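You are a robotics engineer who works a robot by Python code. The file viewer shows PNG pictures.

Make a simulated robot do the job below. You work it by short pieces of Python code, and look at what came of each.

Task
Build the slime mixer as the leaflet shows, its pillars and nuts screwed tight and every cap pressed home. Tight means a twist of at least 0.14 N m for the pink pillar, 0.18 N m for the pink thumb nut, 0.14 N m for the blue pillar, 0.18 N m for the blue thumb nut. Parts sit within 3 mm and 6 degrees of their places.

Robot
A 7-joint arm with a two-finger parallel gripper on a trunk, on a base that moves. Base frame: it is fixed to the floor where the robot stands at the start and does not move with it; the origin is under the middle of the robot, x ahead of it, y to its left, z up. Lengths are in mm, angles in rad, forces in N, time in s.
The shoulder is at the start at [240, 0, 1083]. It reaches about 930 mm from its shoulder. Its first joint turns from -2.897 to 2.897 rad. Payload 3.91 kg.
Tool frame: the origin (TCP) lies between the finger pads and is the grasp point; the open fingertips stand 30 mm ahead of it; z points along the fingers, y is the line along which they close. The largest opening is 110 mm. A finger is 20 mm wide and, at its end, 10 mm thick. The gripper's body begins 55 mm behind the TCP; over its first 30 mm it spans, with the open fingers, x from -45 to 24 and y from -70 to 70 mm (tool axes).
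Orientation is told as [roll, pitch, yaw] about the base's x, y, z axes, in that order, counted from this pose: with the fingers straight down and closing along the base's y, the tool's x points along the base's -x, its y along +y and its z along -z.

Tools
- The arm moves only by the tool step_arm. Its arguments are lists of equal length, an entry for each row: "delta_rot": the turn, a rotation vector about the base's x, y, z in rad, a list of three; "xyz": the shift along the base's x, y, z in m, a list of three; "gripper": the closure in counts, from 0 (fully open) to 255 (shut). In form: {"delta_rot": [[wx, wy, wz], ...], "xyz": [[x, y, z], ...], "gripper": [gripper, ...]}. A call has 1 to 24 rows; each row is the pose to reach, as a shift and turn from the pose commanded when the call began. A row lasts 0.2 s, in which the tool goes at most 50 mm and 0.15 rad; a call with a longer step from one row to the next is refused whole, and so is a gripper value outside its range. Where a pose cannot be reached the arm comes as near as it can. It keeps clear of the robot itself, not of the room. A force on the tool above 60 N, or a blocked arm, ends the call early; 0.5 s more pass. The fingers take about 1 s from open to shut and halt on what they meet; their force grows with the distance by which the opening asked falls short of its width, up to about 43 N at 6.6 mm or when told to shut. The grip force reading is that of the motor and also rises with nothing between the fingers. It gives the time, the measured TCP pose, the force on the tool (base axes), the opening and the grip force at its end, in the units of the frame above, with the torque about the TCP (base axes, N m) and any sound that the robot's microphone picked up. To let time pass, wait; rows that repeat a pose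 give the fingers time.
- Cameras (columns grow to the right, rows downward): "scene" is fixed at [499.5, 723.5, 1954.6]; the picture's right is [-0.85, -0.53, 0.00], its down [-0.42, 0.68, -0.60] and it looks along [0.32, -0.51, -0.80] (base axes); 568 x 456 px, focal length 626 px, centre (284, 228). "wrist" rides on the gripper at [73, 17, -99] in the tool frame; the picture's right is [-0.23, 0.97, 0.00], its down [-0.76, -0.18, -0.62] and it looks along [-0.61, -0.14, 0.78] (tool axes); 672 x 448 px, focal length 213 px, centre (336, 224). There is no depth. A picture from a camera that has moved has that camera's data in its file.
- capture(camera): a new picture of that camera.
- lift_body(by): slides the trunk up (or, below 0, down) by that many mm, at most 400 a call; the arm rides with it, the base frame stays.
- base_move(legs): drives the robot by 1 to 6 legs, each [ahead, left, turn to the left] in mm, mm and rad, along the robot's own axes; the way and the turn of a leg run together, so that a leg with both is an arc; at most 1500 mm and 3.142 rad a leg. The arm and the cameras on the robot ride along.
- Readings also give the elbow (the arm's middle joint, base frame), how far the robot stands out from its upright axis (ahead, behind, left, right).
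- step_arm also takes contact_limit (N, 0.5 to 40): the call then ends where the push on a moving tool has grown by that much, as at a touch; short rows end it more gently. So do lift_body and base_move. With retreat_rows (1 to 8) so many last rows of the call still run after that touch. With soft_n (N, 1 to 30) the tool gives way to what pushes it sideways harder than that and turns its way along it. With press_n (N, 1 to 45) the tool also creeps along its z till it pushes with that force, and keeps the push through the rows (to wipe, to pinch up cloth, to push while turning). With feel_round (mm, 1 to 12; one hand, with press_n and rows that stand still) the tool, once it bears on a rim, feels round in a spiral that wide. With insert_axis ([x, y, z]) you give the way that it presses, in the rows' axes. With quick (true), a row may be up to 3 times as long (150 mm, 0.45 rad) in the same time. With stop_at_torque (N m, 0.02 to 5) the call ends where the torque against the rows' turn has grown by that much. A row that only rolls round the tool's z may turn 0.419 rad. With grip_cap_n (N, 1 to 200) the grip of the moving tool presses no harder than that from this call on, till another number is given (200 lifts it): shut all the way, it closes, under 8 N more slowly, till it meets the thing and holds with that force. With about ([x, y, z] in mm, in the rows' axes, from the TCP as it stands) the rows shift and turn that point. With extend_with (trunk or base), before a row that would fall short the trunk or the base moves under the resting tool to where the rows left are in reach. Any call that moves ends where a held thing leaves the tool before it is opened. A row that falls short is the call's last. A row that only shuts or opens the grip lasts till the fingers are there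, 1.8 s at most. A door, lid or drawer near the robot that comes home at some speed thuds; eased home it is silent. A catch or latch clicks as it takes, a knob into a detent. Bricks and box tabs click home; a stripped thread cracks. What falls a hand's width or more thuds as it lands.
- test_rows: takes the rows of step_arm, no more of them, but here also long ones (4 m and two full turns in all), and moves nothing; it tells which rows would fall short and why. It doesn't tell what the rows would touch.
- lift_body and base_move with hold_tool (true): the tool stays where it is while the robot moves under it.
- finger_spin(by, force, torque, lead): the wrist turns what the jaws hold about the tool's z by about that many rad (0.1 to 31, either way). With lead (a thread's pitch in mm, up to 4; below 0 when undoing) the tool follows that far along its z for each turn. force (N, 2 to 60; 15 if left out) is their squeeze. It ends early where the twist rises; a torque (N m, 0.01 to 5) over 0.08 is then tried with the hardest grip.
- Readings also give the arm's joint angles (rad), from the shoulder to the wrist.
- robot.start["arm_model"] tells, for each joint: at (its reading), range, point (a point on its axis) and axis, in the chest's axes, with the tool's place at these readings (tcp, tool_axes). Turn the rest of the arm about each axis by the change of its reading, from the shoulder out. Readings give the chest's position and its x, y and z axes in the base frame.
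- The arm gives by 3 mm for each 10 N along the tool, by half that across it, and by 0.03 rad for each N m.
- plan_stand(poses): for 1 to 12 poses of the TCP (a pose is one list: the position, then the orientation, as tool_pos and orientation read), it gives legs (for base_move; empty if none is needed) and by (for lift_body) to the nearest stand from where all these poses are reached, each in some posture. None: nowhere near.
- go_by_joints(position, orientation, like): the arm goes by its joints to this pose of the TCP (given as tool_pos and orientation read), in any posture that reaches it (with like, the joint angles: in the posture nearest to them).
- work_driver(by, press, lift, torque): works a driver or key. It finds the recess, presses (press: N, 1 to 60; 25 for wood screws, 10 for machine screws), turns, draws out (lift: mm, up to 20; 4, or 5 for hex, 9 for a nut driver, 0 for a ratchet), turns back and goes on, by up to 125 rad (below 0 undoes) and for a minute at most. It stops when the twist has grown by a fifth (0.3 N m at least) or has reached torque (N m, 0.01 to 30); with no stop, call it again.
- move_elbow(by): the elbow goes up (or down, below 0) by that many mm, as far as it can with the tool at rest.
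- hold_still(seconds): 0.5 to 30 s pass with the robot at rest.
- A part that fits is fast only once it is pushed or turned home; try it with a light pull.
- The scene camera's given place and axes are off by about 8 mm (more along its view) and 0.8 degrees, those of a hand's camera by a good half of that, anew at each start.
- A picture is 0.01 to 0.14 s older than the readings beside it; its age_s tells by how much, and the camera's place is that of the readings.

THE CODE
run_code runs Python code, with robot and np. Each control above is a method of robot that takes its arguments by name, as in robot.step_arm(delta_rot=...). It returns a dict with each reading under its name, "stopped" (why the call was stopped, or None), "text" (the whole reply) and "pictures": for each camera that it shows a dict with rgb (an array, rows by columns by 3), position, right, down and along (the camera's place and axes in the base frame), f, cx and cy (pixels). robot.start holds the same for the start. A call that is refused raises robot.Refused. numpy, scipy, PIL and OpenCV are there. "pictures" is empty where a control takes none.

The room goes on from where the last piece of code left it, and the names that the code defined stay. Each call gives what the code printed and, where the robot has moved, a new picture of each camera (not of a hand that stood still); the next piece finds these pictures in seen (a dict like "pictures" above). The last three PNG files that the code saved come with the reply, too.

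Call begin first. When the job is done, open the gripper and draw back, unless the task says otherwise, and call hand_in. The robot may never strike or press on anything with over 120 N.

Request:
begin()

```text
The code runs in /workdir/runs/start0.
clock: 0.0
tool_pos: [505.9, 320.6, 1131.2]
orientation: [0.0, 0.001, 0.0]
ft_force: [-0.6, -1.4, 0.0]
torque: [0.01, 0.02, -0.03]
grip_width: 110.2
finger_force: 0.0
joint angles: [0.073, 1.791, -1.051, 1.859, -1.182, 1.986, -1.215]
elbow: [588.2, 3.6, 1179.6]
trunk travel left (down, up): [-598.0, 84.0]
robot x, y, heading: [0.4, -1.3, -0.001]
stands out: [657.0, 340.0, 390.0, 340.0]
chest position: [140.6, -0.1, 1083.0]
chest axes: [[1.0, 0.0, 0.0], [0.0, 1.0, 0.0], [0.0, 0.0, 1.0]]
at 0 s; pictures: scene, wrist
```

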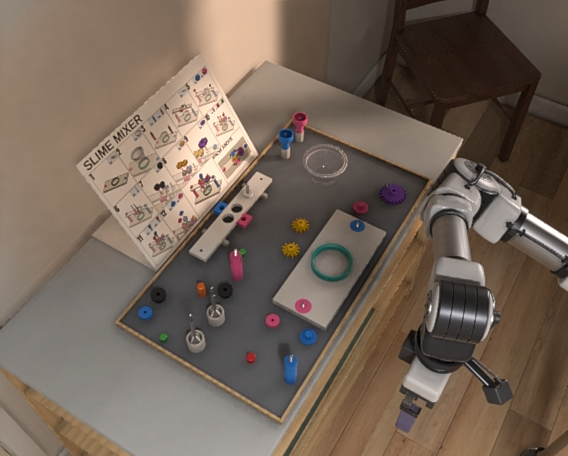

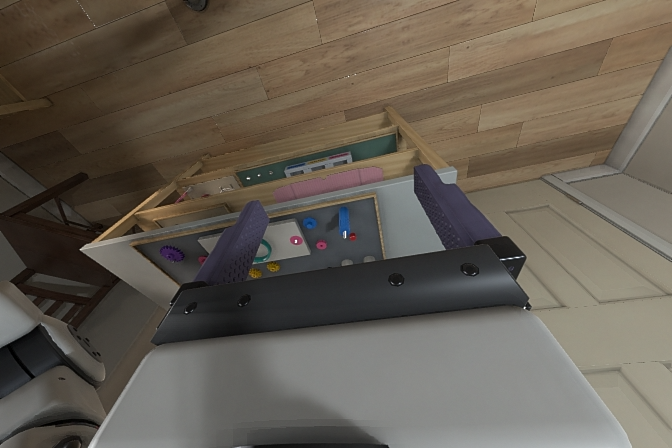

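```python
import os, json
from PIL import Image
print(os.getcwd(), os.listdir('.'))
s=robot.start
for k,v in s.items():
    if k!='pictures': print(k, v)
for k,p in s['pictures'].items():
    print(k,{kk:vv for kk,vv in p.items() if kk!='rgb'}, p['rgb'].shape)
im=Image.fromarray(s['pictures']['scene']['rgb'])
im.crop((60,40,280,280)).resize((1100,1200),Image.LANCZOS).save('a.png')
im.crop((110,100,440,430)).resize((1320,1320),Image.LANCZOS).save('b.png')
```

```text
/workdir/runs/start0 ['now.json', '.link', '.new', '.mark', '.shown', 'printed.txt', 'pics']
stopped None
text clock: 0.0
tool_pos: [505.9, 320.6, 1131.2]
orientation: [0.0, 0.001, 0.0]
ft_force: [-0.6, -1.4, 0.0]
torque: [0.01, 0.02, -0.03]
grip_width: 110.2
finger_force: 0.0
joint angles: [0.073, 1.791, -1.051, 1.859, -1.182, 1.986, -1.215]
elbow: [588.2, 3.6, 1179.6]
trunk travel left (down, up): [-598.0, 84.0]
robot x, y, heading: [0.4, -1.3, -0.001]
stands out: [657.0, 340.0, 390.0, 340.0]
chest position: [140.6, -0.1, 1083.0]
chest axes: [[1.0, 0.0, 0.0], [0.0, 1.0, 0.0], [0.0, 0.0, 1.0]]
clock 0.0
tool_pos [505.9, 320.6, 1131.2]
orientation [0.0, 0.001, 0.0]
ft_force [-0.6, -1.4, 0.0]
torque [0.01, 0.02, -0.03]
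grip_width 110.2
finger_force 0.0
joint angles [0.073, 1.791, -1.051, 1.859, -1.182, 1.986, -1.215]
elbow [588.2, 3.6, 1179.6]
trunk travel left (down, up) [-598.0, 84.0]
robot x, y, heading [0.4, -1.3, -0.001]
stands out [657.0, 340.0, 390.0, 340.0]
chest position [140.6, -0.1, 1083.0]
chest axes [[1.0, 0.0, 0.0], [0.0, 1.0, 0.0], [0.0, 0.0, 1.0]]
arm_model {'at': [0.07295, 1.79018, -1.05016, 1.85895, -1.18246, 1.98584, -1.21423], 'range': [[-2.86234, 2.86234], [-1.15192, 2.16421], [-2.56563, 2.56563], [0.03491, 2.56563], [-2.86234, 2.86234], [-2.00713, 2.00713], [-3.00197, 3.00197]], 'point': [[100.0, 0.0, 100.0], [100.0, 0.0, 0.0], [205.1, -7.7, 23.5], [448.9, 5.2, 95.5], [444.5, 110.3, 154.2], [366.3, 320.2, 253.0], [366.3, 320.2, 183.0]], 'axis': [[0.0, 0.0, -1.0], [-0.0729, -0.9973, 0.0], [0.9734, -0.0712, 0.2176], [-0.2245, -0.4823, 0.8467], [-0.3194, 0.8573, 0.4036], [-0.9371, -0.3491, -0.0001], [0.0, 0.0004, -1.0]], 'slides': [False, False, False, False, False, False, False], 'tcp': [366.3, 320.3, 48.0], 'tool_axes': [[-1.0, -0.0001, 0.0], [-0.0001, 1.0, 0.0004], [0.0, 0.0004, -1.0]]}
scene {'position': array([ 499.5,  723.5, 1954.6]), 'right': array([-0.8503, -0.5263,  0.    ]), 'down': array([-0.4194,  0.6777, -0.604 ]), 'along': array([ 0.3179, -0.5136, -0.797 ]), 'f': 626.4, 'cx': 284.0, 'cy': 228.0, 'age_s': 0.061} (456, 568, 3)
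wrist {'position': array([ 433.3,  337.4, 1230.2]), 'right': array([ 0.2251,  0.9744, -0.0011]), 'down': array([ 0.7622, -0.1754,  0.6232]), 'along': array([ 0.607 , -0.1411, -0.782 ]), 'f': 213.0, 'cx': 336.0, 'cy': 224.0, 'age_s': 0.03} (448, 672, 3)
at 0 s; pictures: a.png, b.png
```

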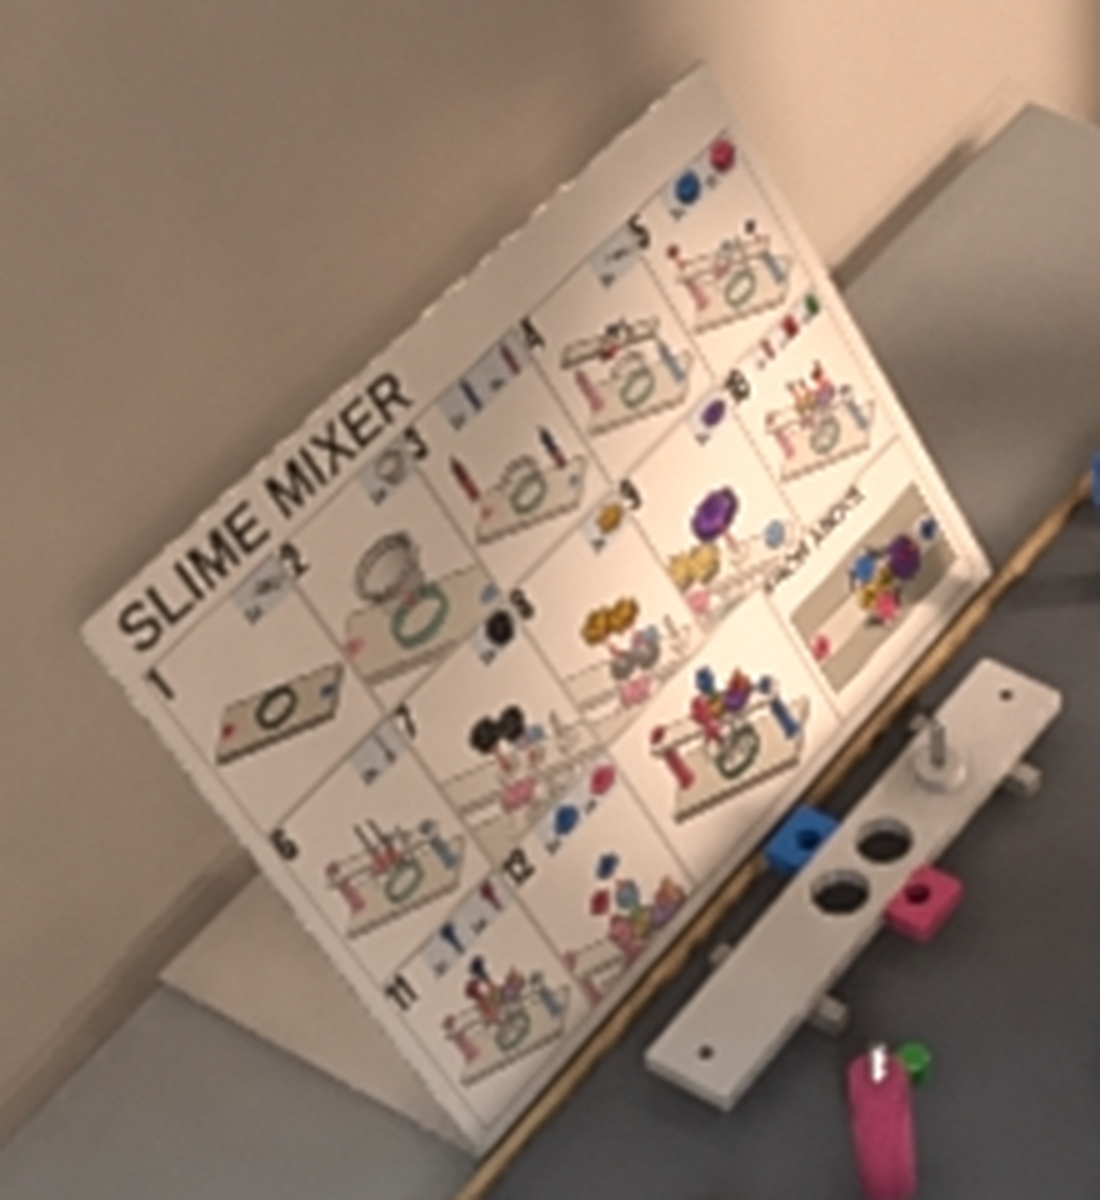

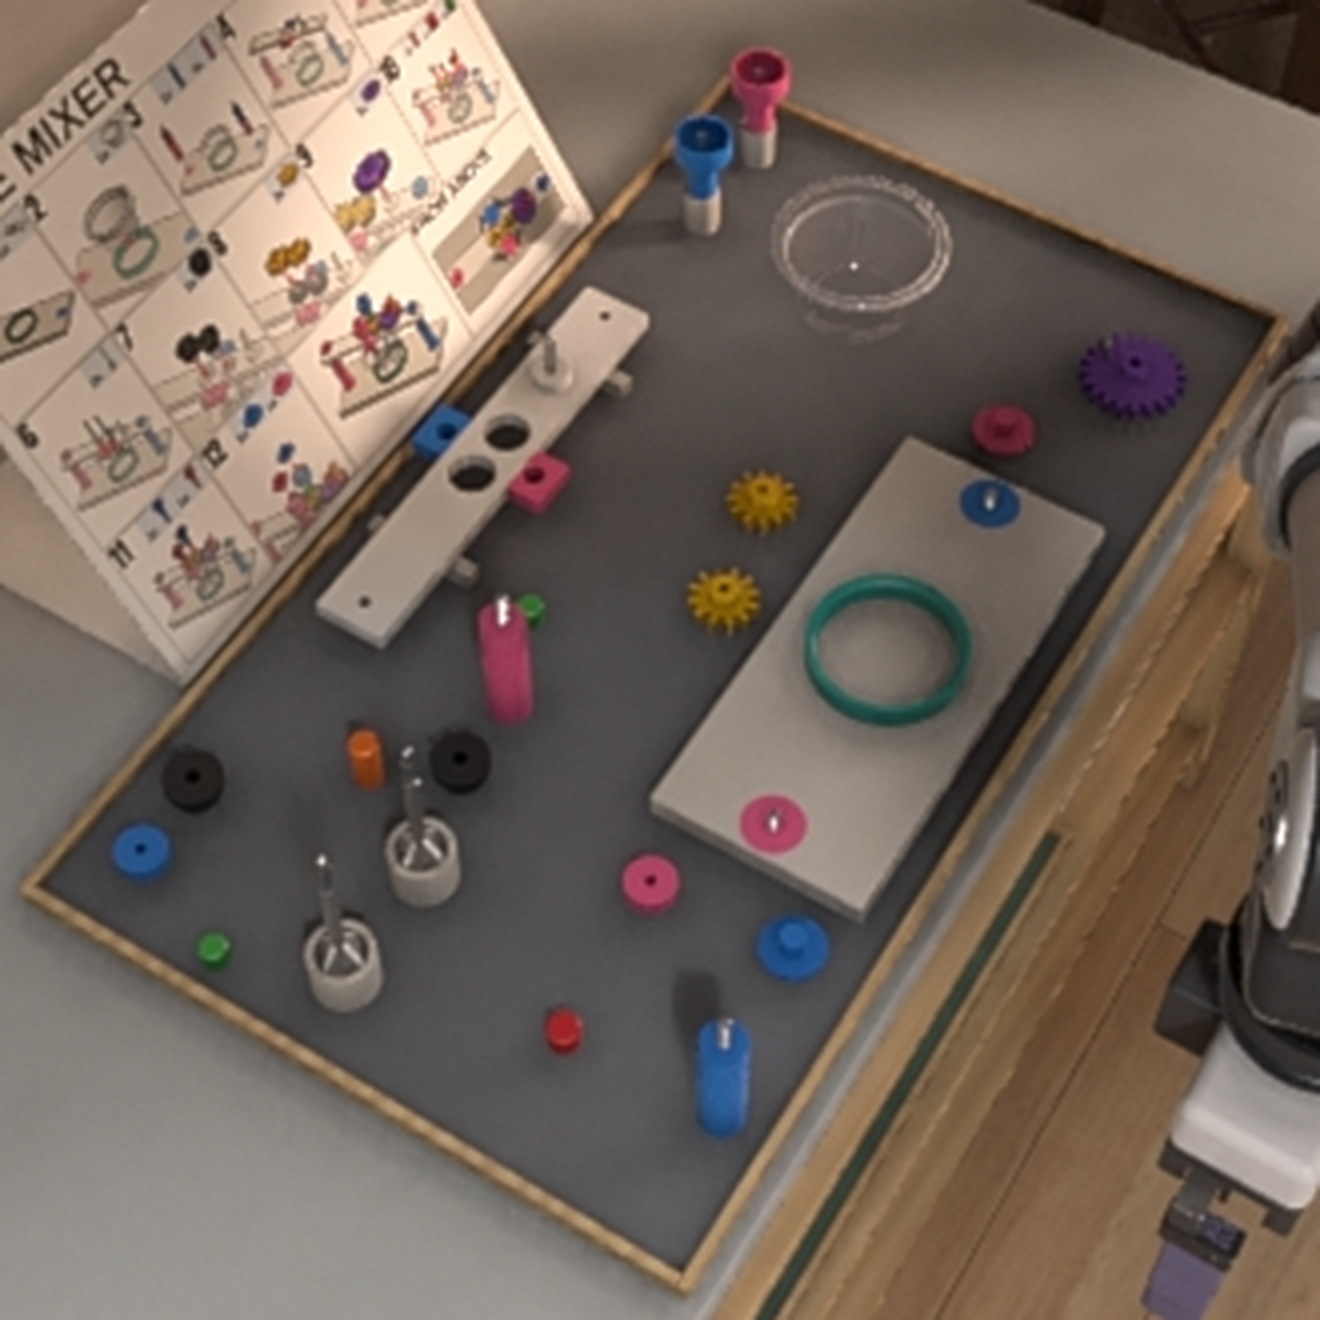

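```python
from scipy.spatial.transform import Rotation as Rot
import cv2, time
np.set_printoptions(precision=2,suppress=True,linewidth=150)
def ray(p,u,v):
    d=np.array(p['along'])+np.array(p['right'])*(u-p['cx'])/p['f']+np.array(p['down'])*(v-p['cy'])/p['f']
    return np.array(p['position'],float),d/np.linalg.norm(d)
def onz(p,u,v,z):
    o,d=ray(p,u,v); return o+d*(z-o[2])/d[2]
def proj(p,X):
    d=np.array(X,float)-p['position']; z=d@np.array(p['along'])
    return np.stack([p['cx']+p['f']*(d@np.array(p['right']))/z,p['cy']+p['f']*(d@np.array(p['down']))/z],-1)
def tri(obs):
    A=np.zeros((3,3));b=np.zeros(3)
    for p,u,v in obs:
        o,d=ray(p,u,v);M=np.eye(3)-np.outer(d,d);A+=M;b+=M@o
    X=np.linalg.solve(A,b)
    return X,[np.round(proj(p,X)-[u,v],1) for p,u,v in obs]
S0=s['pictures']['scene'];W0=s['pictures']['wrist']
for n,a,b in [('pinkspot',(303.3,306),(296,240.5)),('purple',(393,194),(172,254)),('red',(250.7,357),(353,236)),('bluenut',(308,337),(310,223)),('traycorner',(281,421),(376,193)),('traycorner2',(431,180),(131,243))]:
    print(n,tri([(S0,*a),(W0,*b)]))
Image.fromarray(W0['rgb']).crop((70,140,470,320)).resize((1600,720),Image.LANCZOS).save('a.png')
```

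```text
pinkspot (array([823.16, 123.77, 773.48]), [array([-0.6,  1.3]), array([-0.9,  0.6])])
purple (array([ 799.69, -280.48,  761.18]), [array([ 0.5, -0.3]), array([0.5, 0. ])])
red (array([851.78, 285.58, 768.7 ]), [array([-0.4,  3.8]), array([-1.9,  1.8])])
bluenut (array([778.58, 178.75, 762.95]), [array([-0.5,  2. ]), array([-1.2,  0.9])])
traycorner (array([725.23, 366.68, 769.7 ]), [array([0.8, 5. ]), array([-2.1,  3.2])])
traycorner2 (array([ 739.2 , -386.03,  748.62]), [array([ 1.2, -0.3]), array([1.2, 0.2])])
at 0 s; pictures: a.png
```

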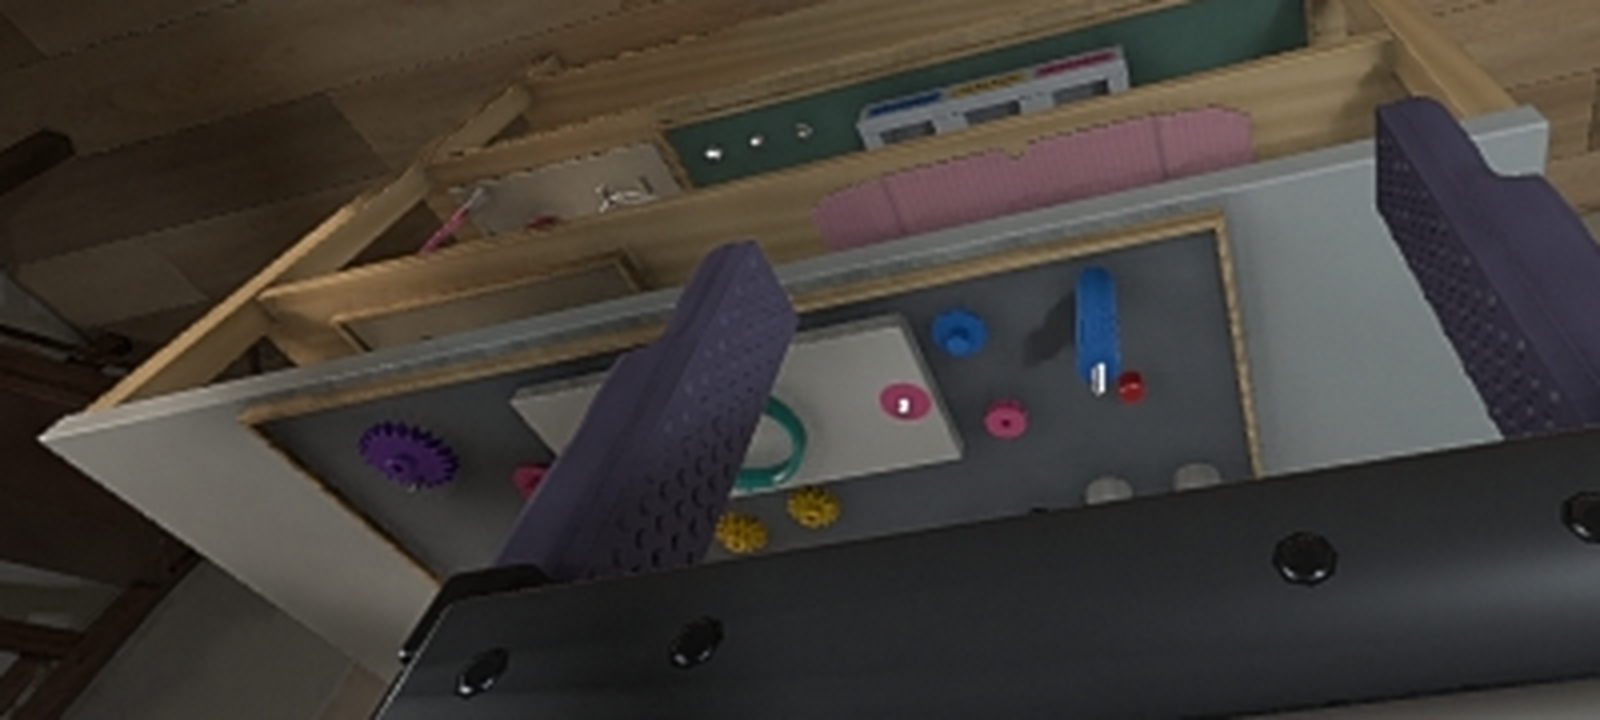

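```python
for n,u,v in [('leaf BL',155,270),('leaf BR',258,155),('tray far left',116,322),('tray far right',294,121),('tray near left',281,421),('tray near right',431,180),('table near right',462,138),('table near left',262,456),('tablefar',266,61)]:
    print(n,onz(S0,u,v,755))
R0=np.diag([-1.,1,-1])
def o2R(o): return Rot.from_euler('xyz',o).as_matrix()@R0
def R2o(R): return Rot.from_matrix(R@R0.T).as_euler('xyz')
poses=[[1110,330,780,0,0,0],[1110,-330,780,0,0,0],[770,300,780,0,0,0],[790,-290,780,0,0,0],[820,0,780,0,0,0],[820,0,1000,0,0,0]]
print(robot.plan_stand(poses=poses)['text'])
print([m for m in dir(robot) if not m.startswith('_')])
```

```text
leaf BL [1165.39  208.17  755.  ]
leaf BR [1163.3  -218.75  755.  ]
tray far left [1152.27  357.6   755.  ]
tray far right [1149.53 -379.17  755.  ]
tray near left [734.7  354.66 755.  ]
tray near right [ 739.98 -377.54  755.  ]
table near right [ 730.11 -561.07  755.  ]
table near left [729.67 430.41 755.  ]
tablefar [1356.13 -557.55  755.  ]
legs: [[300.0, 0.0, 0.0]]
by: 0.0
['Refused', 'start']
at 0 s; pictures: scene, wrist
```

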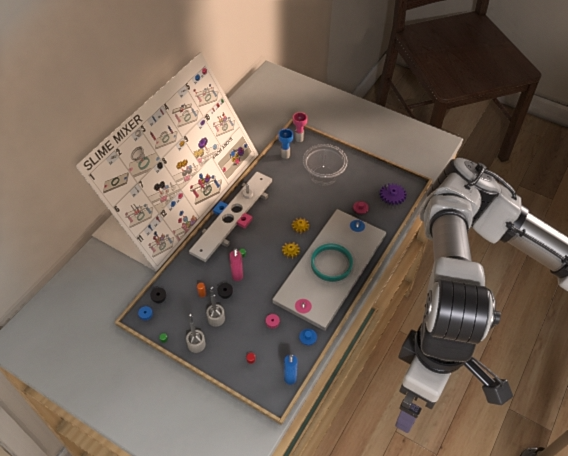

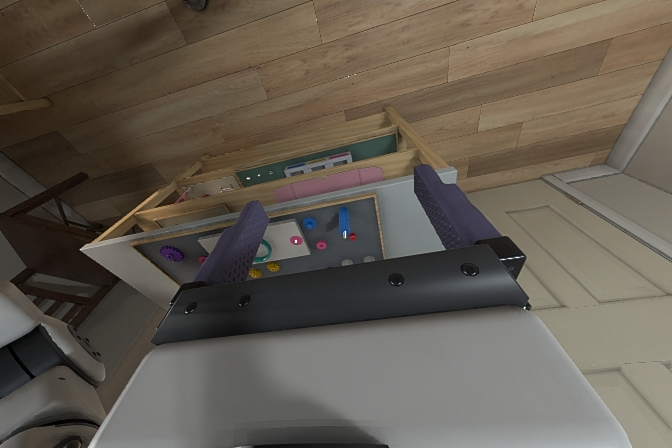

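```python
r=robot.base_move(legs=[[300,0,0]])
print(r['text'])
```

```text
clock: 2.3
tool_pos: [803.4, 320.3, 1130.4]
orientation: [0.0, 0.001, -0.002]
ft_force: [-0.9, 0.2, -1.0]
torque: [0.0, 0.03, 0.02]
grip_width: 110.2
finger_force: 0.0
joint angles: [0.073, 1.791, -1.051, 1.859, -1.183, 1.986, -1.215]
elbow: [883.8, 1.1, 1181.8]
trunk travel left (down, up): [-598.0, 84.0]
robot x, y, heading: [294.9, -0.3, -0.003]
stands out: [657.0, 340.0, 390.0, 340.0]
chest position: [438.2, -0.3, 1083.7]
chest axes: [[1.0, -0.0015, -0.0003], [0.0015, 1.0, 0.0], [0.0003, 0.0, 1.0]]
at 2 s; pictures: scene, wrist
```

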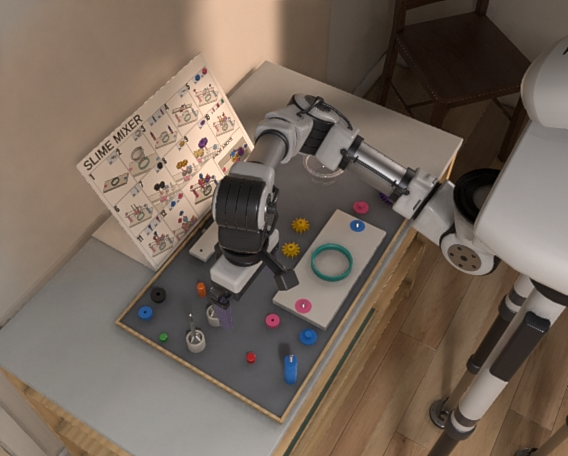

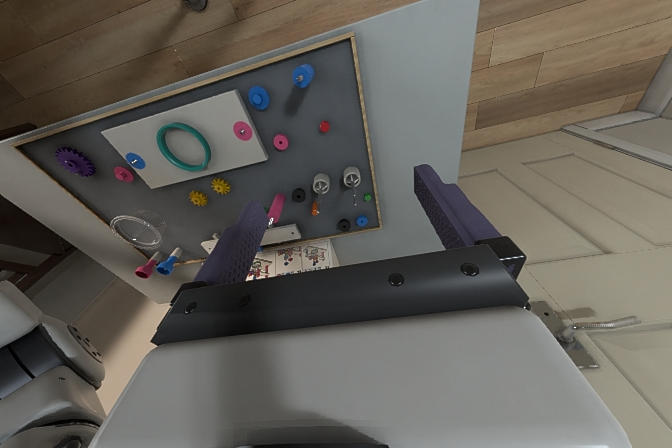

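```python
def ony(p,u,v,y):
    o,d=ray(p,u,v); return o+d*(y-o[1])/d[1]
print(ony(S0,76,166,208),ony(S0,200,53,-219))
ST={'r':r,'g':0}
LOG=[]
def upd(r):
    if 'tool_pos' in r: ST['r']=r
    return r
def P(): return np.array(ST['r']['tool_pos'],float)
def RR(): return o2R(ST['r']['orientation'])
def brief(r,tag=''):
    print(tag,'t',r['clock'],'p',r['tool_pos'],'o',r['orientation'],'F',r['ft_force'],'T',r['torque'],'w',r['grip_width'],'ff',r['finger_force'],'stop',r['stopped'])
    ex=[l for l in r['text'].split('\n') if l.split(':')[0] not in ('clock','tool_pos','orientation','ft_force','torque','grip_width','finger_force','joint angles','elbow','trunk travel left (down, up)','robot x, y, heading','stands out','chest position','chest axes')]
    if ex: print('   ',' | '.join(ex))
def rows_to(p,R=None,step=40,rstep=0.12,minrows=1):
    dp=np.array(p,float)-P()
    dr=np.zeros(3) if R is None else Rot.from_matrix(R@RR().T).as_rotvec()
    n=int(max(minrows,np.ceil(np.linalg.norm(dp)/step),np.ceil(np.linalg.norm(dr)/rstep)))
    return dp,dr,n
def move(p,R=None,g=None,step=40,rstep=0.12,hold=0,q=True,**kw):
    if g is not None: ST['g']=g
    dp,dr,n=rows_to(p,R,step,rstep)
    k=int(np.ceil(n/(24-hold)))
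    m=int(np.ceil(n/k))
    for j in range(k):
        xyz=[list(dp/k*(i+1)/m/1000) for i in range(m)]; rot=[list(dr/k*(i+1)/m) for i in range(m)]
        if j==k-1: xyz+= [xyz[-1]]*hold; rot+=[rot[-1]]*hold
        r=upd(robot.step_arm(delta_rot=rot,xyz=xyz,gripper=[ST['g']]*len(xyz),**kw))
        if r['stopped']: break
    if not q or r['stopped']: brief(r)
    return r
def test(p,R=None):
    dp,dr,n=rows_to(p,R)
    n=min(n,24)
    return robot.test_rows(delta_rot=[list(dr*(i+1)/n) for i in range(n)],xyz=[list(dp*(i+1)/n/1000) for i in range(n)],gripper=[ST['g']]*n)['text']
def Ryaw(a): return o2R([0,0,a])
print(r.keys())
print(test([900,0,1050],Ryaw(0)))
```

```text
[1314.51  208.   1018.36] [1317.9  -219.   1018.21]
dict_keys(['stopped', 'text', 'clock', 'tool_pos', 'orientation', 'ft_force', 'torque', 'grip_width', 'finger_force', 'joint angles', 'elbow', 'trunk travel left (down, up)', 'robot x, y, heading', 'stands out', 'chest position', 'chest axes', 'pictures'])
every row is in reach
at 2 s; pictures: scene, wrist
```

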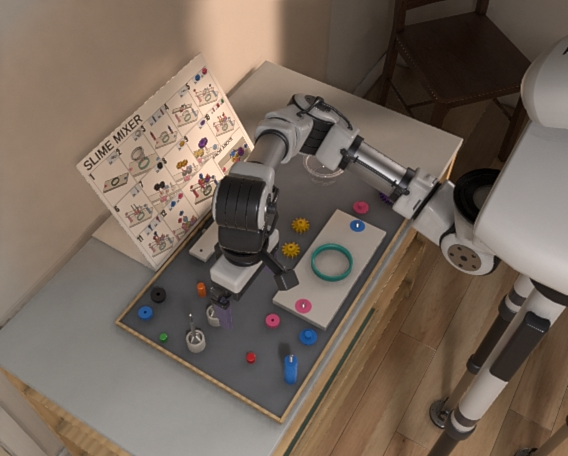

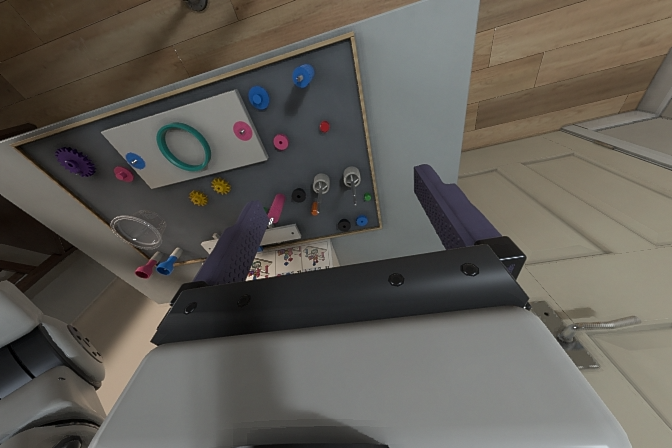

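```python
PICS={}
def snap(name,cam='wrist'):
    r=robot.capture(camera=cam); p=r['pictures'][cam]
    p=dict(p); p['tp']=P(); p['tR']=RR(); PICS[name]=p
    return p
def rect(p,O,ex,ey,w,h,sc):
    U,V=np.meshgrid(np.arange(int(w*sc))/sc,np.arange(int(h*sc))/sc)
    X=np.array(O)+U[...,None]*np.array(ex)+V[...,None]*np.array(ey)
    uv=proj(p,X).astype(np.float32)
    return cv2.remap(p['rgb'],uv[...,0]-0.5,uv[...,1]-0.5,cv2.INTER_CUBIC)
LO=np.array([1316,215,1018.]);Lx=np.array([0,-1,0.]);Ly=np.array([-0.5,0,-0.866])
Rl=o2R([0,-np.pi/4,0])
print(test([1000,60,1080],Ryaw(0)))
move([1000,60,1080],Ryaw(0),q=False)
print(test([1160,60,1020],Rl))
move([1160,60,1020],Rl,q=False)
print(ST['r']['joint angles'],ST['r']['elbow'])
p=snap('L0')
Image.fromarray(rect(p,LO,Lx,Ly,440,310,3)).save('a.png')
```

```text
every row is in reach
 t 4.7 p [1001.8, 59.1, 1079.2] o [0.002, 0.002, 0.0] F [-0.6, -0.8, 0.6] T [0.02, 0.01, -0.01] w 110.2 ff 0.1 stop None
    joints allow a turn about the tool's z of: [5.236, -0.873]
every row is in reach
 t 6.7 p [1159.9, 59.1, 1021.3] o [-0.007, -0.787, 0.004] F [0.1, 1.0, -0.6] T [-0.03, -0.03, 0.01] w 110.2 ff 0.1 stop None
    joints allow a turn about the tool's z of: [5.585, -1.222]
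[0.815, 1.728, -1.477, 1.857, -2.101, 1.25, -1.986] [805.2, -233.2, 1144.1]
at 7 s; pictures: scene, wrist, a.png
```

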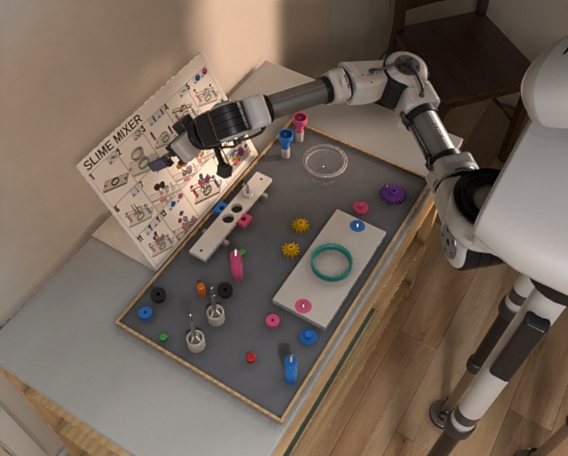

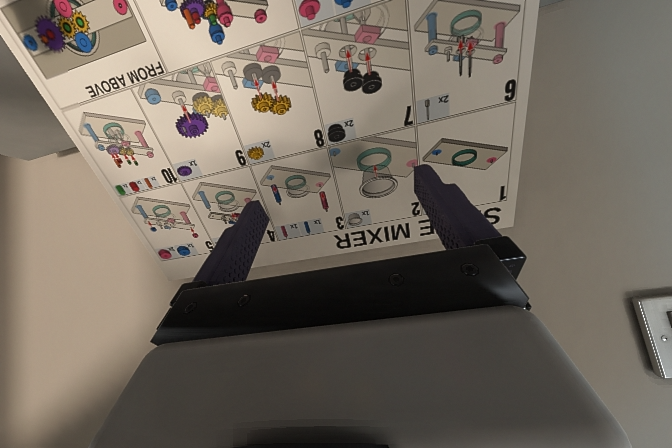

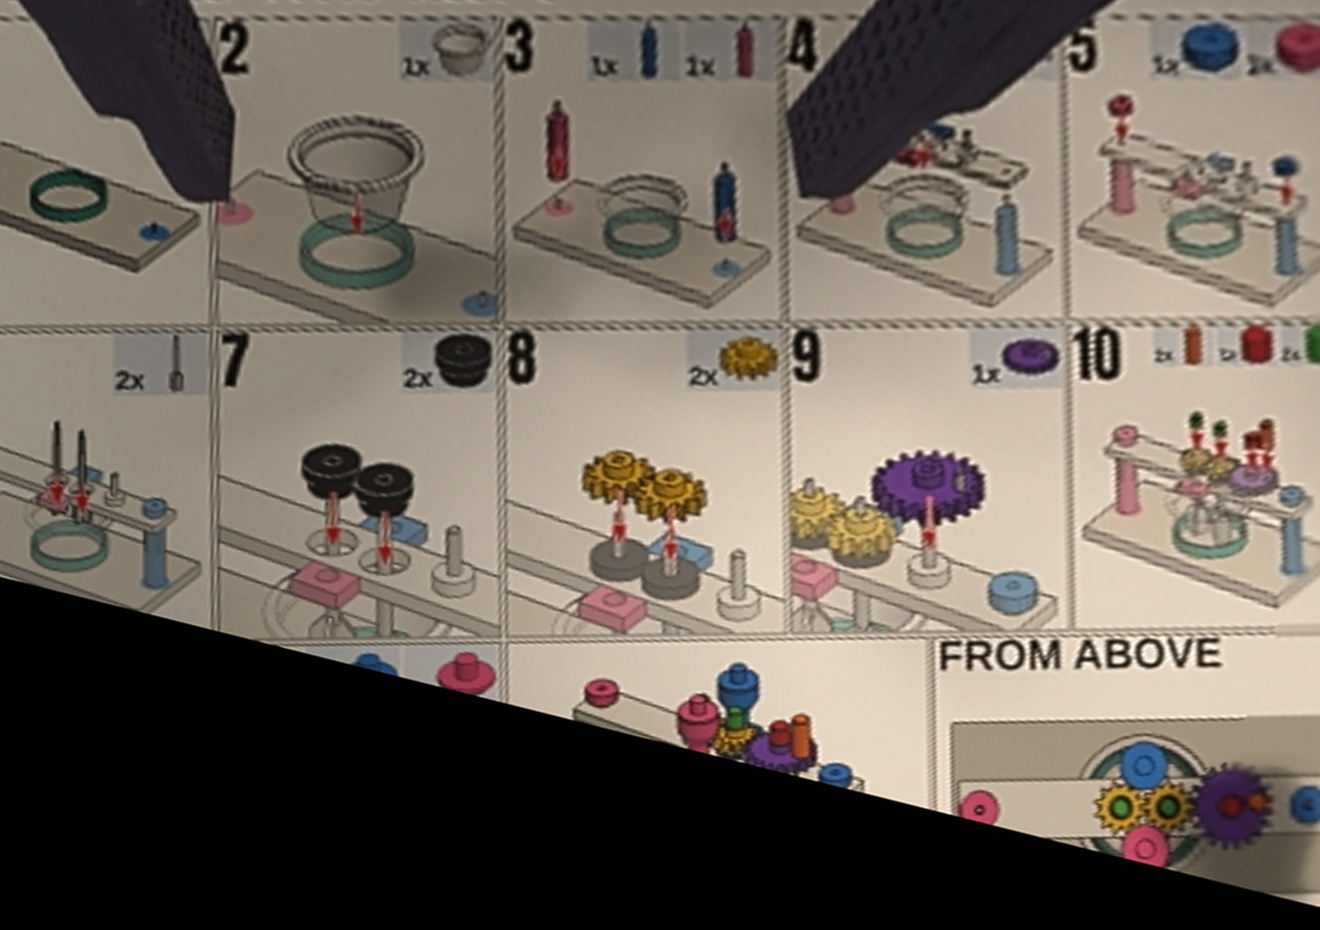

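```python
p=PICS['L0']
print(tri([(S0,76,166),(p,513,227)]))
print(tri([(S0,200.5,52.5),(p,172,282)]))
# blue nut in FROM ABOVE, '1' digit, purple gear step 9
print(tri([(S0,245.6,145.5),(p,30,42)]))
print(tri([(S0,203,143),(p,191,126)]))
print(tri([(S0,115.5,181.5),(p,464,157)]))
print(tri([(S0,160,186),(p,362,81)]))
```

```text
(array([1289.99,  224.14, 1044.86]), [array([0. , 0.8]), array([-1.1,  1.1])])
(array([1293.93, -194.48, 1045.18]), [array([ 0.3, -0. ]), array([ 0.7, -0.1])])
(array([1156.98, -163.15,  837.09]), [array([1.2, 1.3]), array([6.4, 6.6])])
(array([1221.36,  -80.5 ,  888.73]), [array([ 1. , -0.6]), array([ 2.8, -0.5])])
(array([1250.9 ,  174.77,  972.99]), [array([0.2, 1.3]), array([-1.7,  2.6])])
(array([1213.2 ,   92.14,  900.4 ]), [array([0.4, 1.3]), array([-1. ,  3.9])])
at 7 s; pictures: none, as the robot has not moved
```

```python
LO=np.array([1292,228,1045.]);Ly=np.array([-0.485,0,-0.875]);Ln=np.array([-0.875,0,0.485])
def ldist(X): return Ln@(np.array(X)-LO)
Rl=o2R([0,-0.66,0])
for nm,pt in [('L1',[1150,110,940]),('L2',[1150,-100,940])]:
    print(ldist(pt),test(pt,Rl))
    move(pt,Rl,q=False)
    print(ST['r']['joint angles'],ST['r']['elbow'])
    snap(nm)
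Image.fromarray(rect(PICS['L1'],LO+110*Ly,Lx,Ly,260,200,5)).save('a.png')
Image.fromarray(rect(PICS['L2'],LO+110*Ly+170*Lx,Lx,Ly,260,200,5)).save('b.png')
```

```text
73.325 every row is in reach
 t 7.7 p [1148.8, 110.4, 940.6] o [0.008, -0.661, -0.006] F [0.9, -0.7, 0.1] T [0.0, 0.01, 0.02] w 110.2 ff 0.0 stop None
    joints allow a turn about the tool's z of: [5.585, -1.222]
[0.684, 1.656, -1.59, 1.82, -2.112, 1.272, -1.895] [837.9, -200.0, 1111.7]
73.325 every row is in reach
 t 9.5 p [1151.3, -98.3, 940.0] o [-0.007, -0.659, 0.005] F [-0.6, 0.4, -1.1] T [-0.02, -0.01, 0.0] w 110.2 ff 0.2 stop None
    joints allow a turn about the tool's z of: [6.109, -0.873]
[1.108, 1.637, -1.574, 1.82, -1.983, 1.072, -2.306] [731.0, -307.1, 1104.9]
at 9 s; pictures: scene, wrist, a.png, b.png
```

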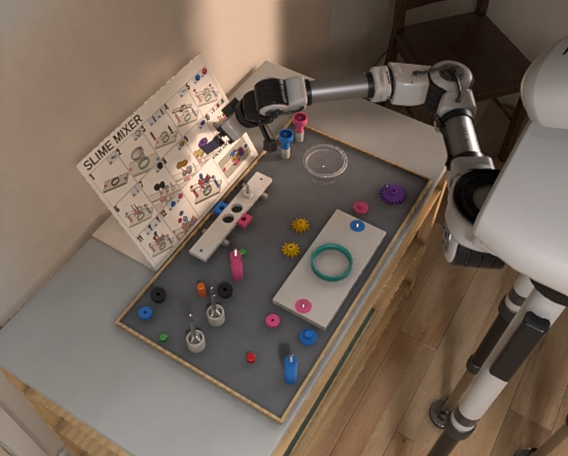

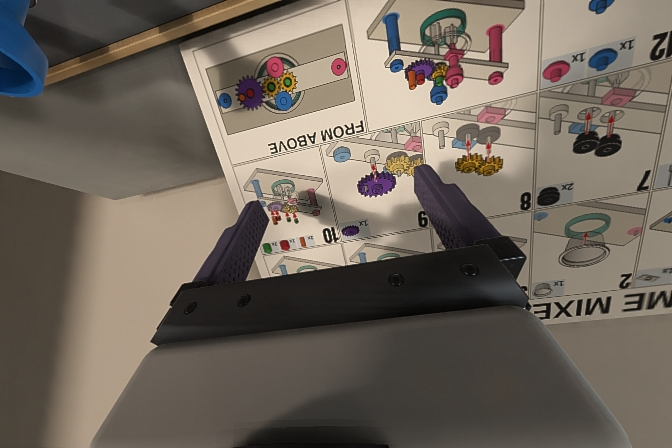

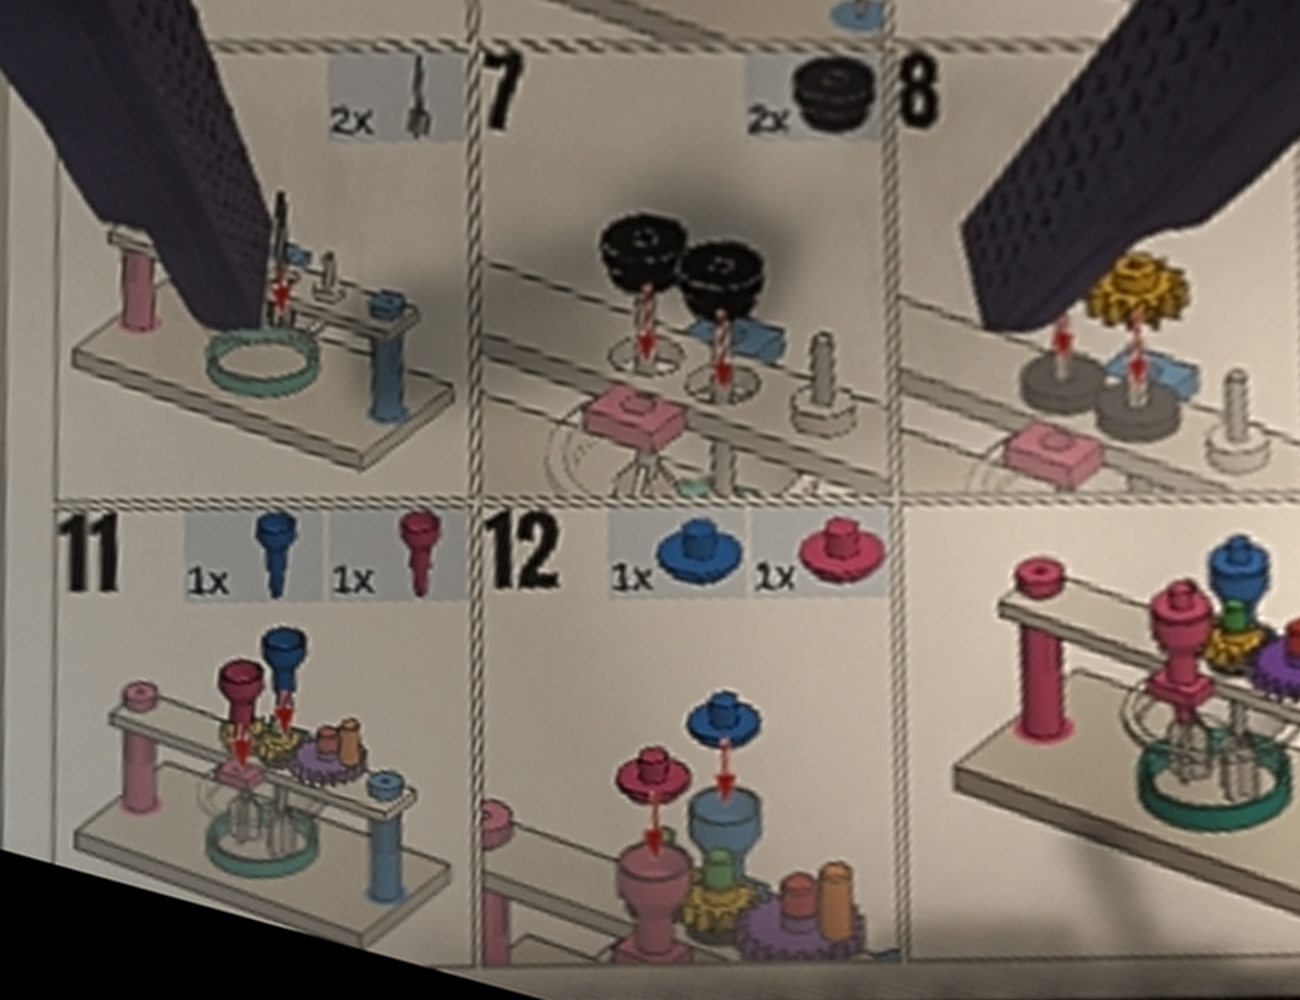

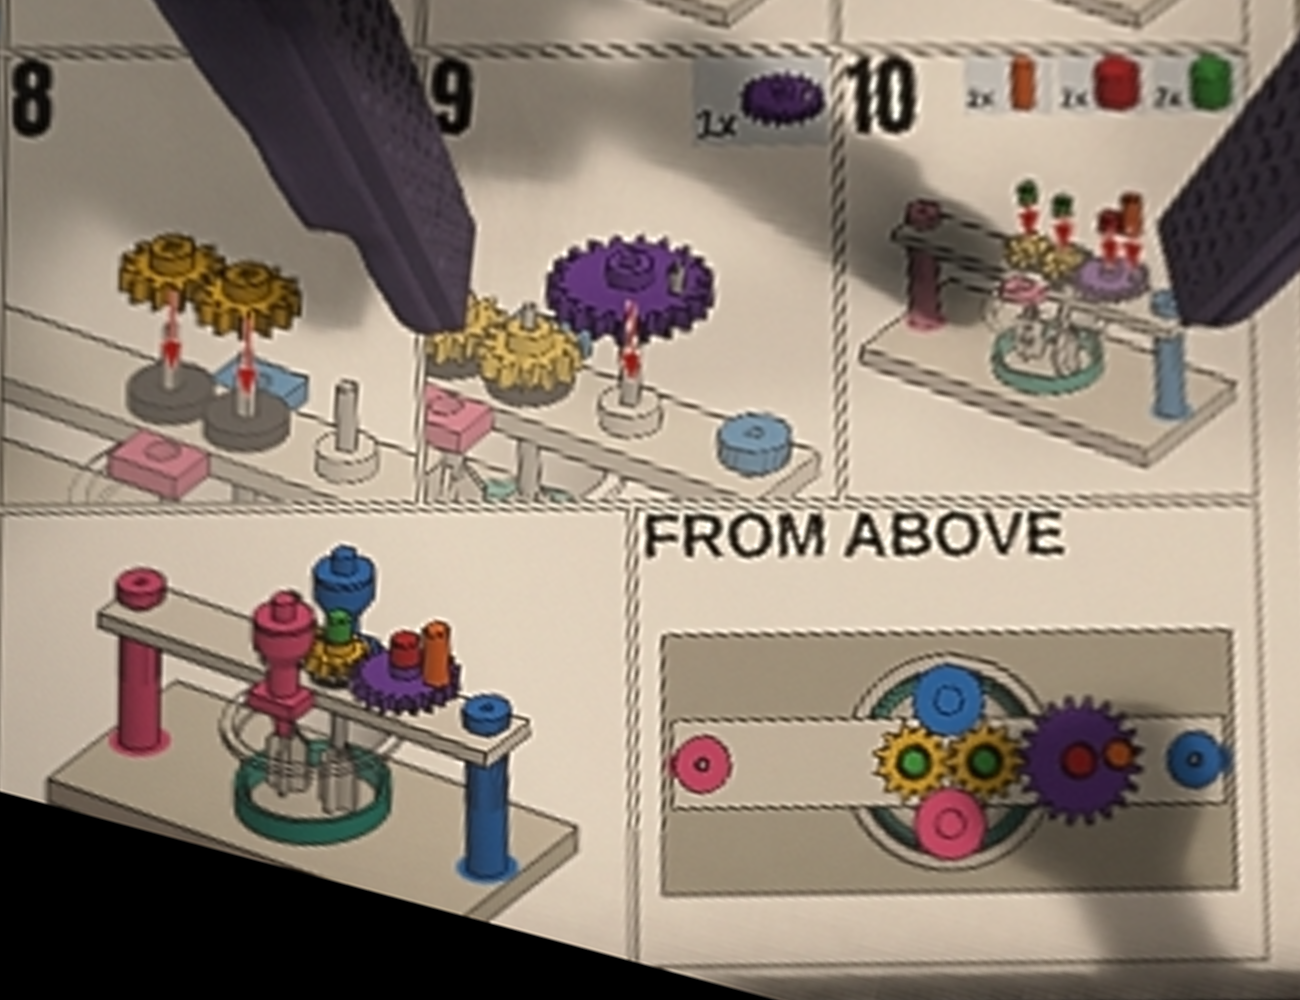

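```python
Rl=o2R([0,-0.9,0])
for nm,pt in [('L3',[1215,-110,1050]),('L4',[1215,110,1050])]:
    print(ldist(pt),test(pt,Rl))
    move(pt,Rl,q=False)
    snap(nm)
Image.fromarray(rect(PICS['L4'],LO+10*Ly,Lx,Ly,260,200,5)).save('a.png')
Image.fromarray(rect(PICS['L3'],LO+10*Ly+170*Lx,Lx,Ly,260,200,5)).save('b.png')
```

```text
69.8 every row is in reach
 t 10.9 p [1215.1, -110.0, 1050.3] o [0.007, -0.902, -0.005] F [0.8, -0.2, 0.4] T [0.0, -0.03, 0.03] w 110.2 ff 0.0 stop None
    joints allow a turn about the tool's z of: [6.109, -0.873]
69.8 every row is in reach
 t 12.6 p [1215.7, 106.5, 1050.0] o [0.003, -0.902, -0.006] F [-0.1, -0.2, -0.1] T [0.02, 0.02, 0.01] w 110.2 ff 0.1 stop None
    joints allow a turn about the tool's z of: [5.585, -1.222]
at 13 s; pictures: scene, wrist, a.png, b.png
```

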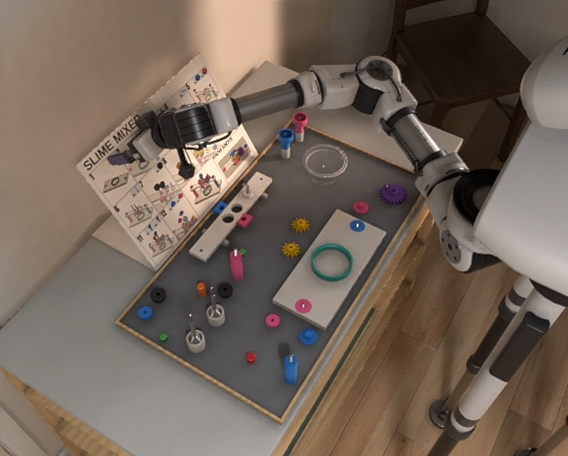

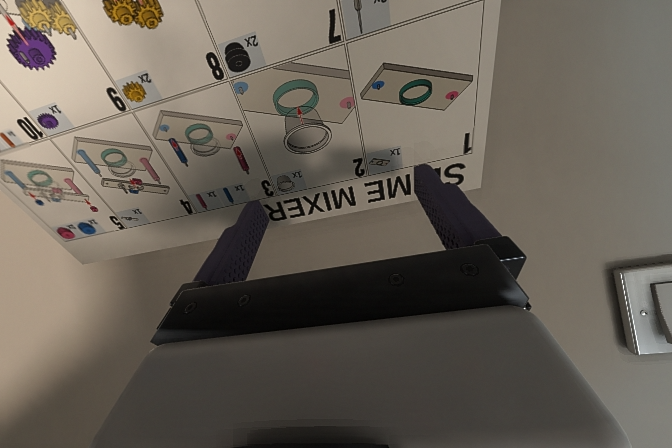

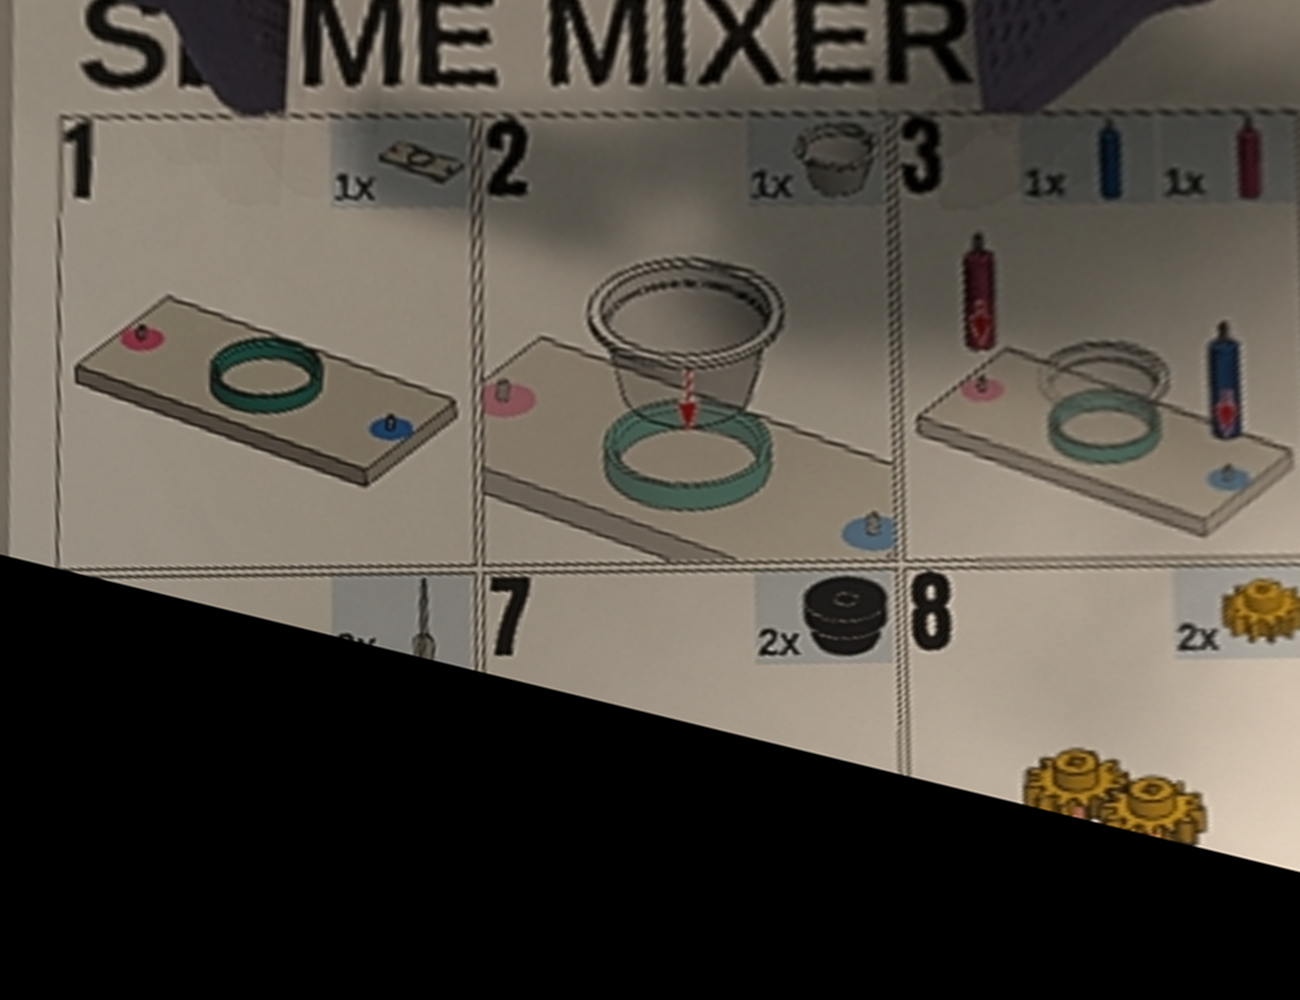

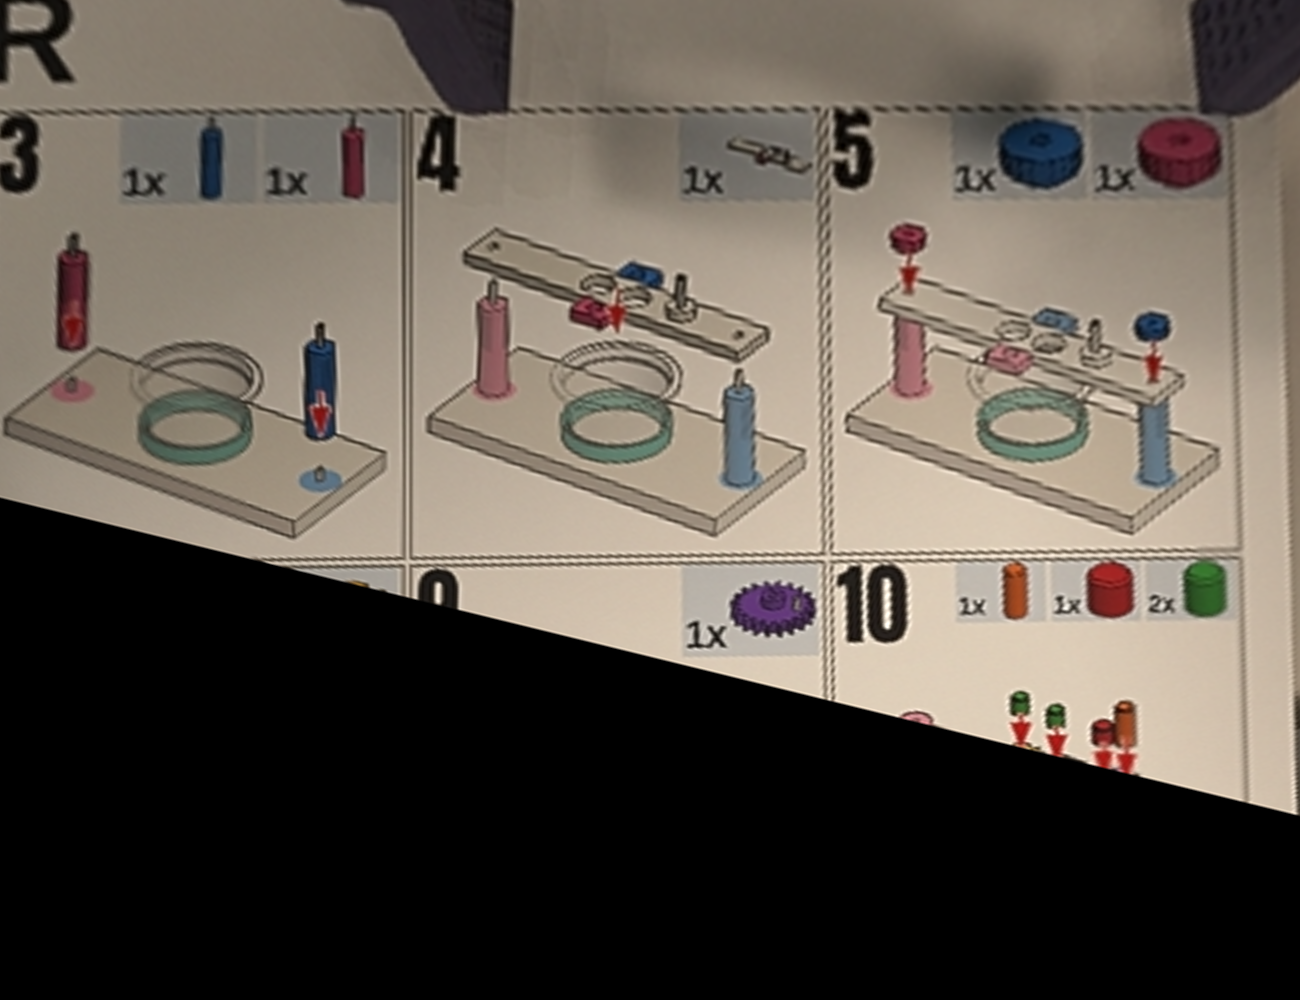

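```python
move([1050,60,1050],Ryaw(0),q=False)
def ortho(p,x0,x1,y0,y1,z,sc):
    # picture: up = +x, right = -y
    return rect(p,[x1,y1,z],[0,-1,0],[-1,0,0],y1-y0,x1-x0,sc)
def survey(lst):
    for nm,pt,o in lst:
        R=o2R(o); t=test(pt,R)
        if 'every row' not in t: print(nm,t); continue
        r=move(pt,R,hold=2); snap(nm); print(nm,r['tool_pos'],r['orientation'],r['joint angles'],r['elbow'])
survey([('s0',[980,220,950],[0,0,0]),('s1',[850,200,950],[0,0,0]),('s2',[850,0,950],[0,0,0]),('s3',[1000,0,950],[0,0,0]),('s4',[1000,-220,950],[0,0,0]),('s5',[850,-200,950],[0,0,0])])
def sheet(names,fn,cols=2):
    ims=[PICS[n]['rgb'][:300] for n in names]
    while len(ims)%cols: ims.append(np.zeros_like(ims[0]))
    Image.fromarray(np.vstack([np.hstack(ims[i:i+cols]) for i in range(0,len(ims),cols)])).save(fn)
sheet(['s0','s1','s2','s3','s4','s5'],'a.png')
```

```text
t 14.7 p [1049.3, 62.4, 1050.2] o [0.0, 0.003, 0.005] F [0.5, 0.6, -0.9] T [-0.01, 0.02, -0.01] w 110.2 ff 0.0 stop None
    joints allow a turn about the tool's z of: [5.236, -0.698]
s0 [980.2, 219.6, 949.0] [0.0, -0.003, 0.005] [0.454, 1.724, -1.515, 1.819, -1.412, 1.587, -1.777] [873.6, -122.3, 1142.9]
s1 [851.6, 201.3, 950.2] [-0.003, 0.002, -0.005] [0.564, 1.752, -1.452, 2.234, -1.354, 1.555, -1.459] [854.4, -158.6, 1152.2]
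s2 [847.0, -3.8, 952.3] [0.006, -0.001, 0.006] [1.234, 1.658, -1.358, 2.428, -1.353, 1.637, -1.936] [689.9, -326.9, 1124.2]
s3 [999.7, 2.6, 947.5] [-0.003, 0.002, -0.003] [0.965, 1.667, -1.463, 1.936, -1.442, 1.641, -2.161] [769.0, -275.2, 1125.4]
s4 [1002.5, -217.9, 951.0] [0.002, 0.002, -0.003] [1.312, 1.63, -1.445, 1.74, -1.487, 1.684, -2.704] [663.1, -341.5, 1114.1]
s5 [848.7, -201.5, 946.6] [-0.001, -0.003, -0.002] [1.695, 1.606, -1.391, 2.248, -1.431, 1.688, -2.576] [527.6, -362.6, 1105.1]
at 24 s; pictures: scene, wrist, a.png
```

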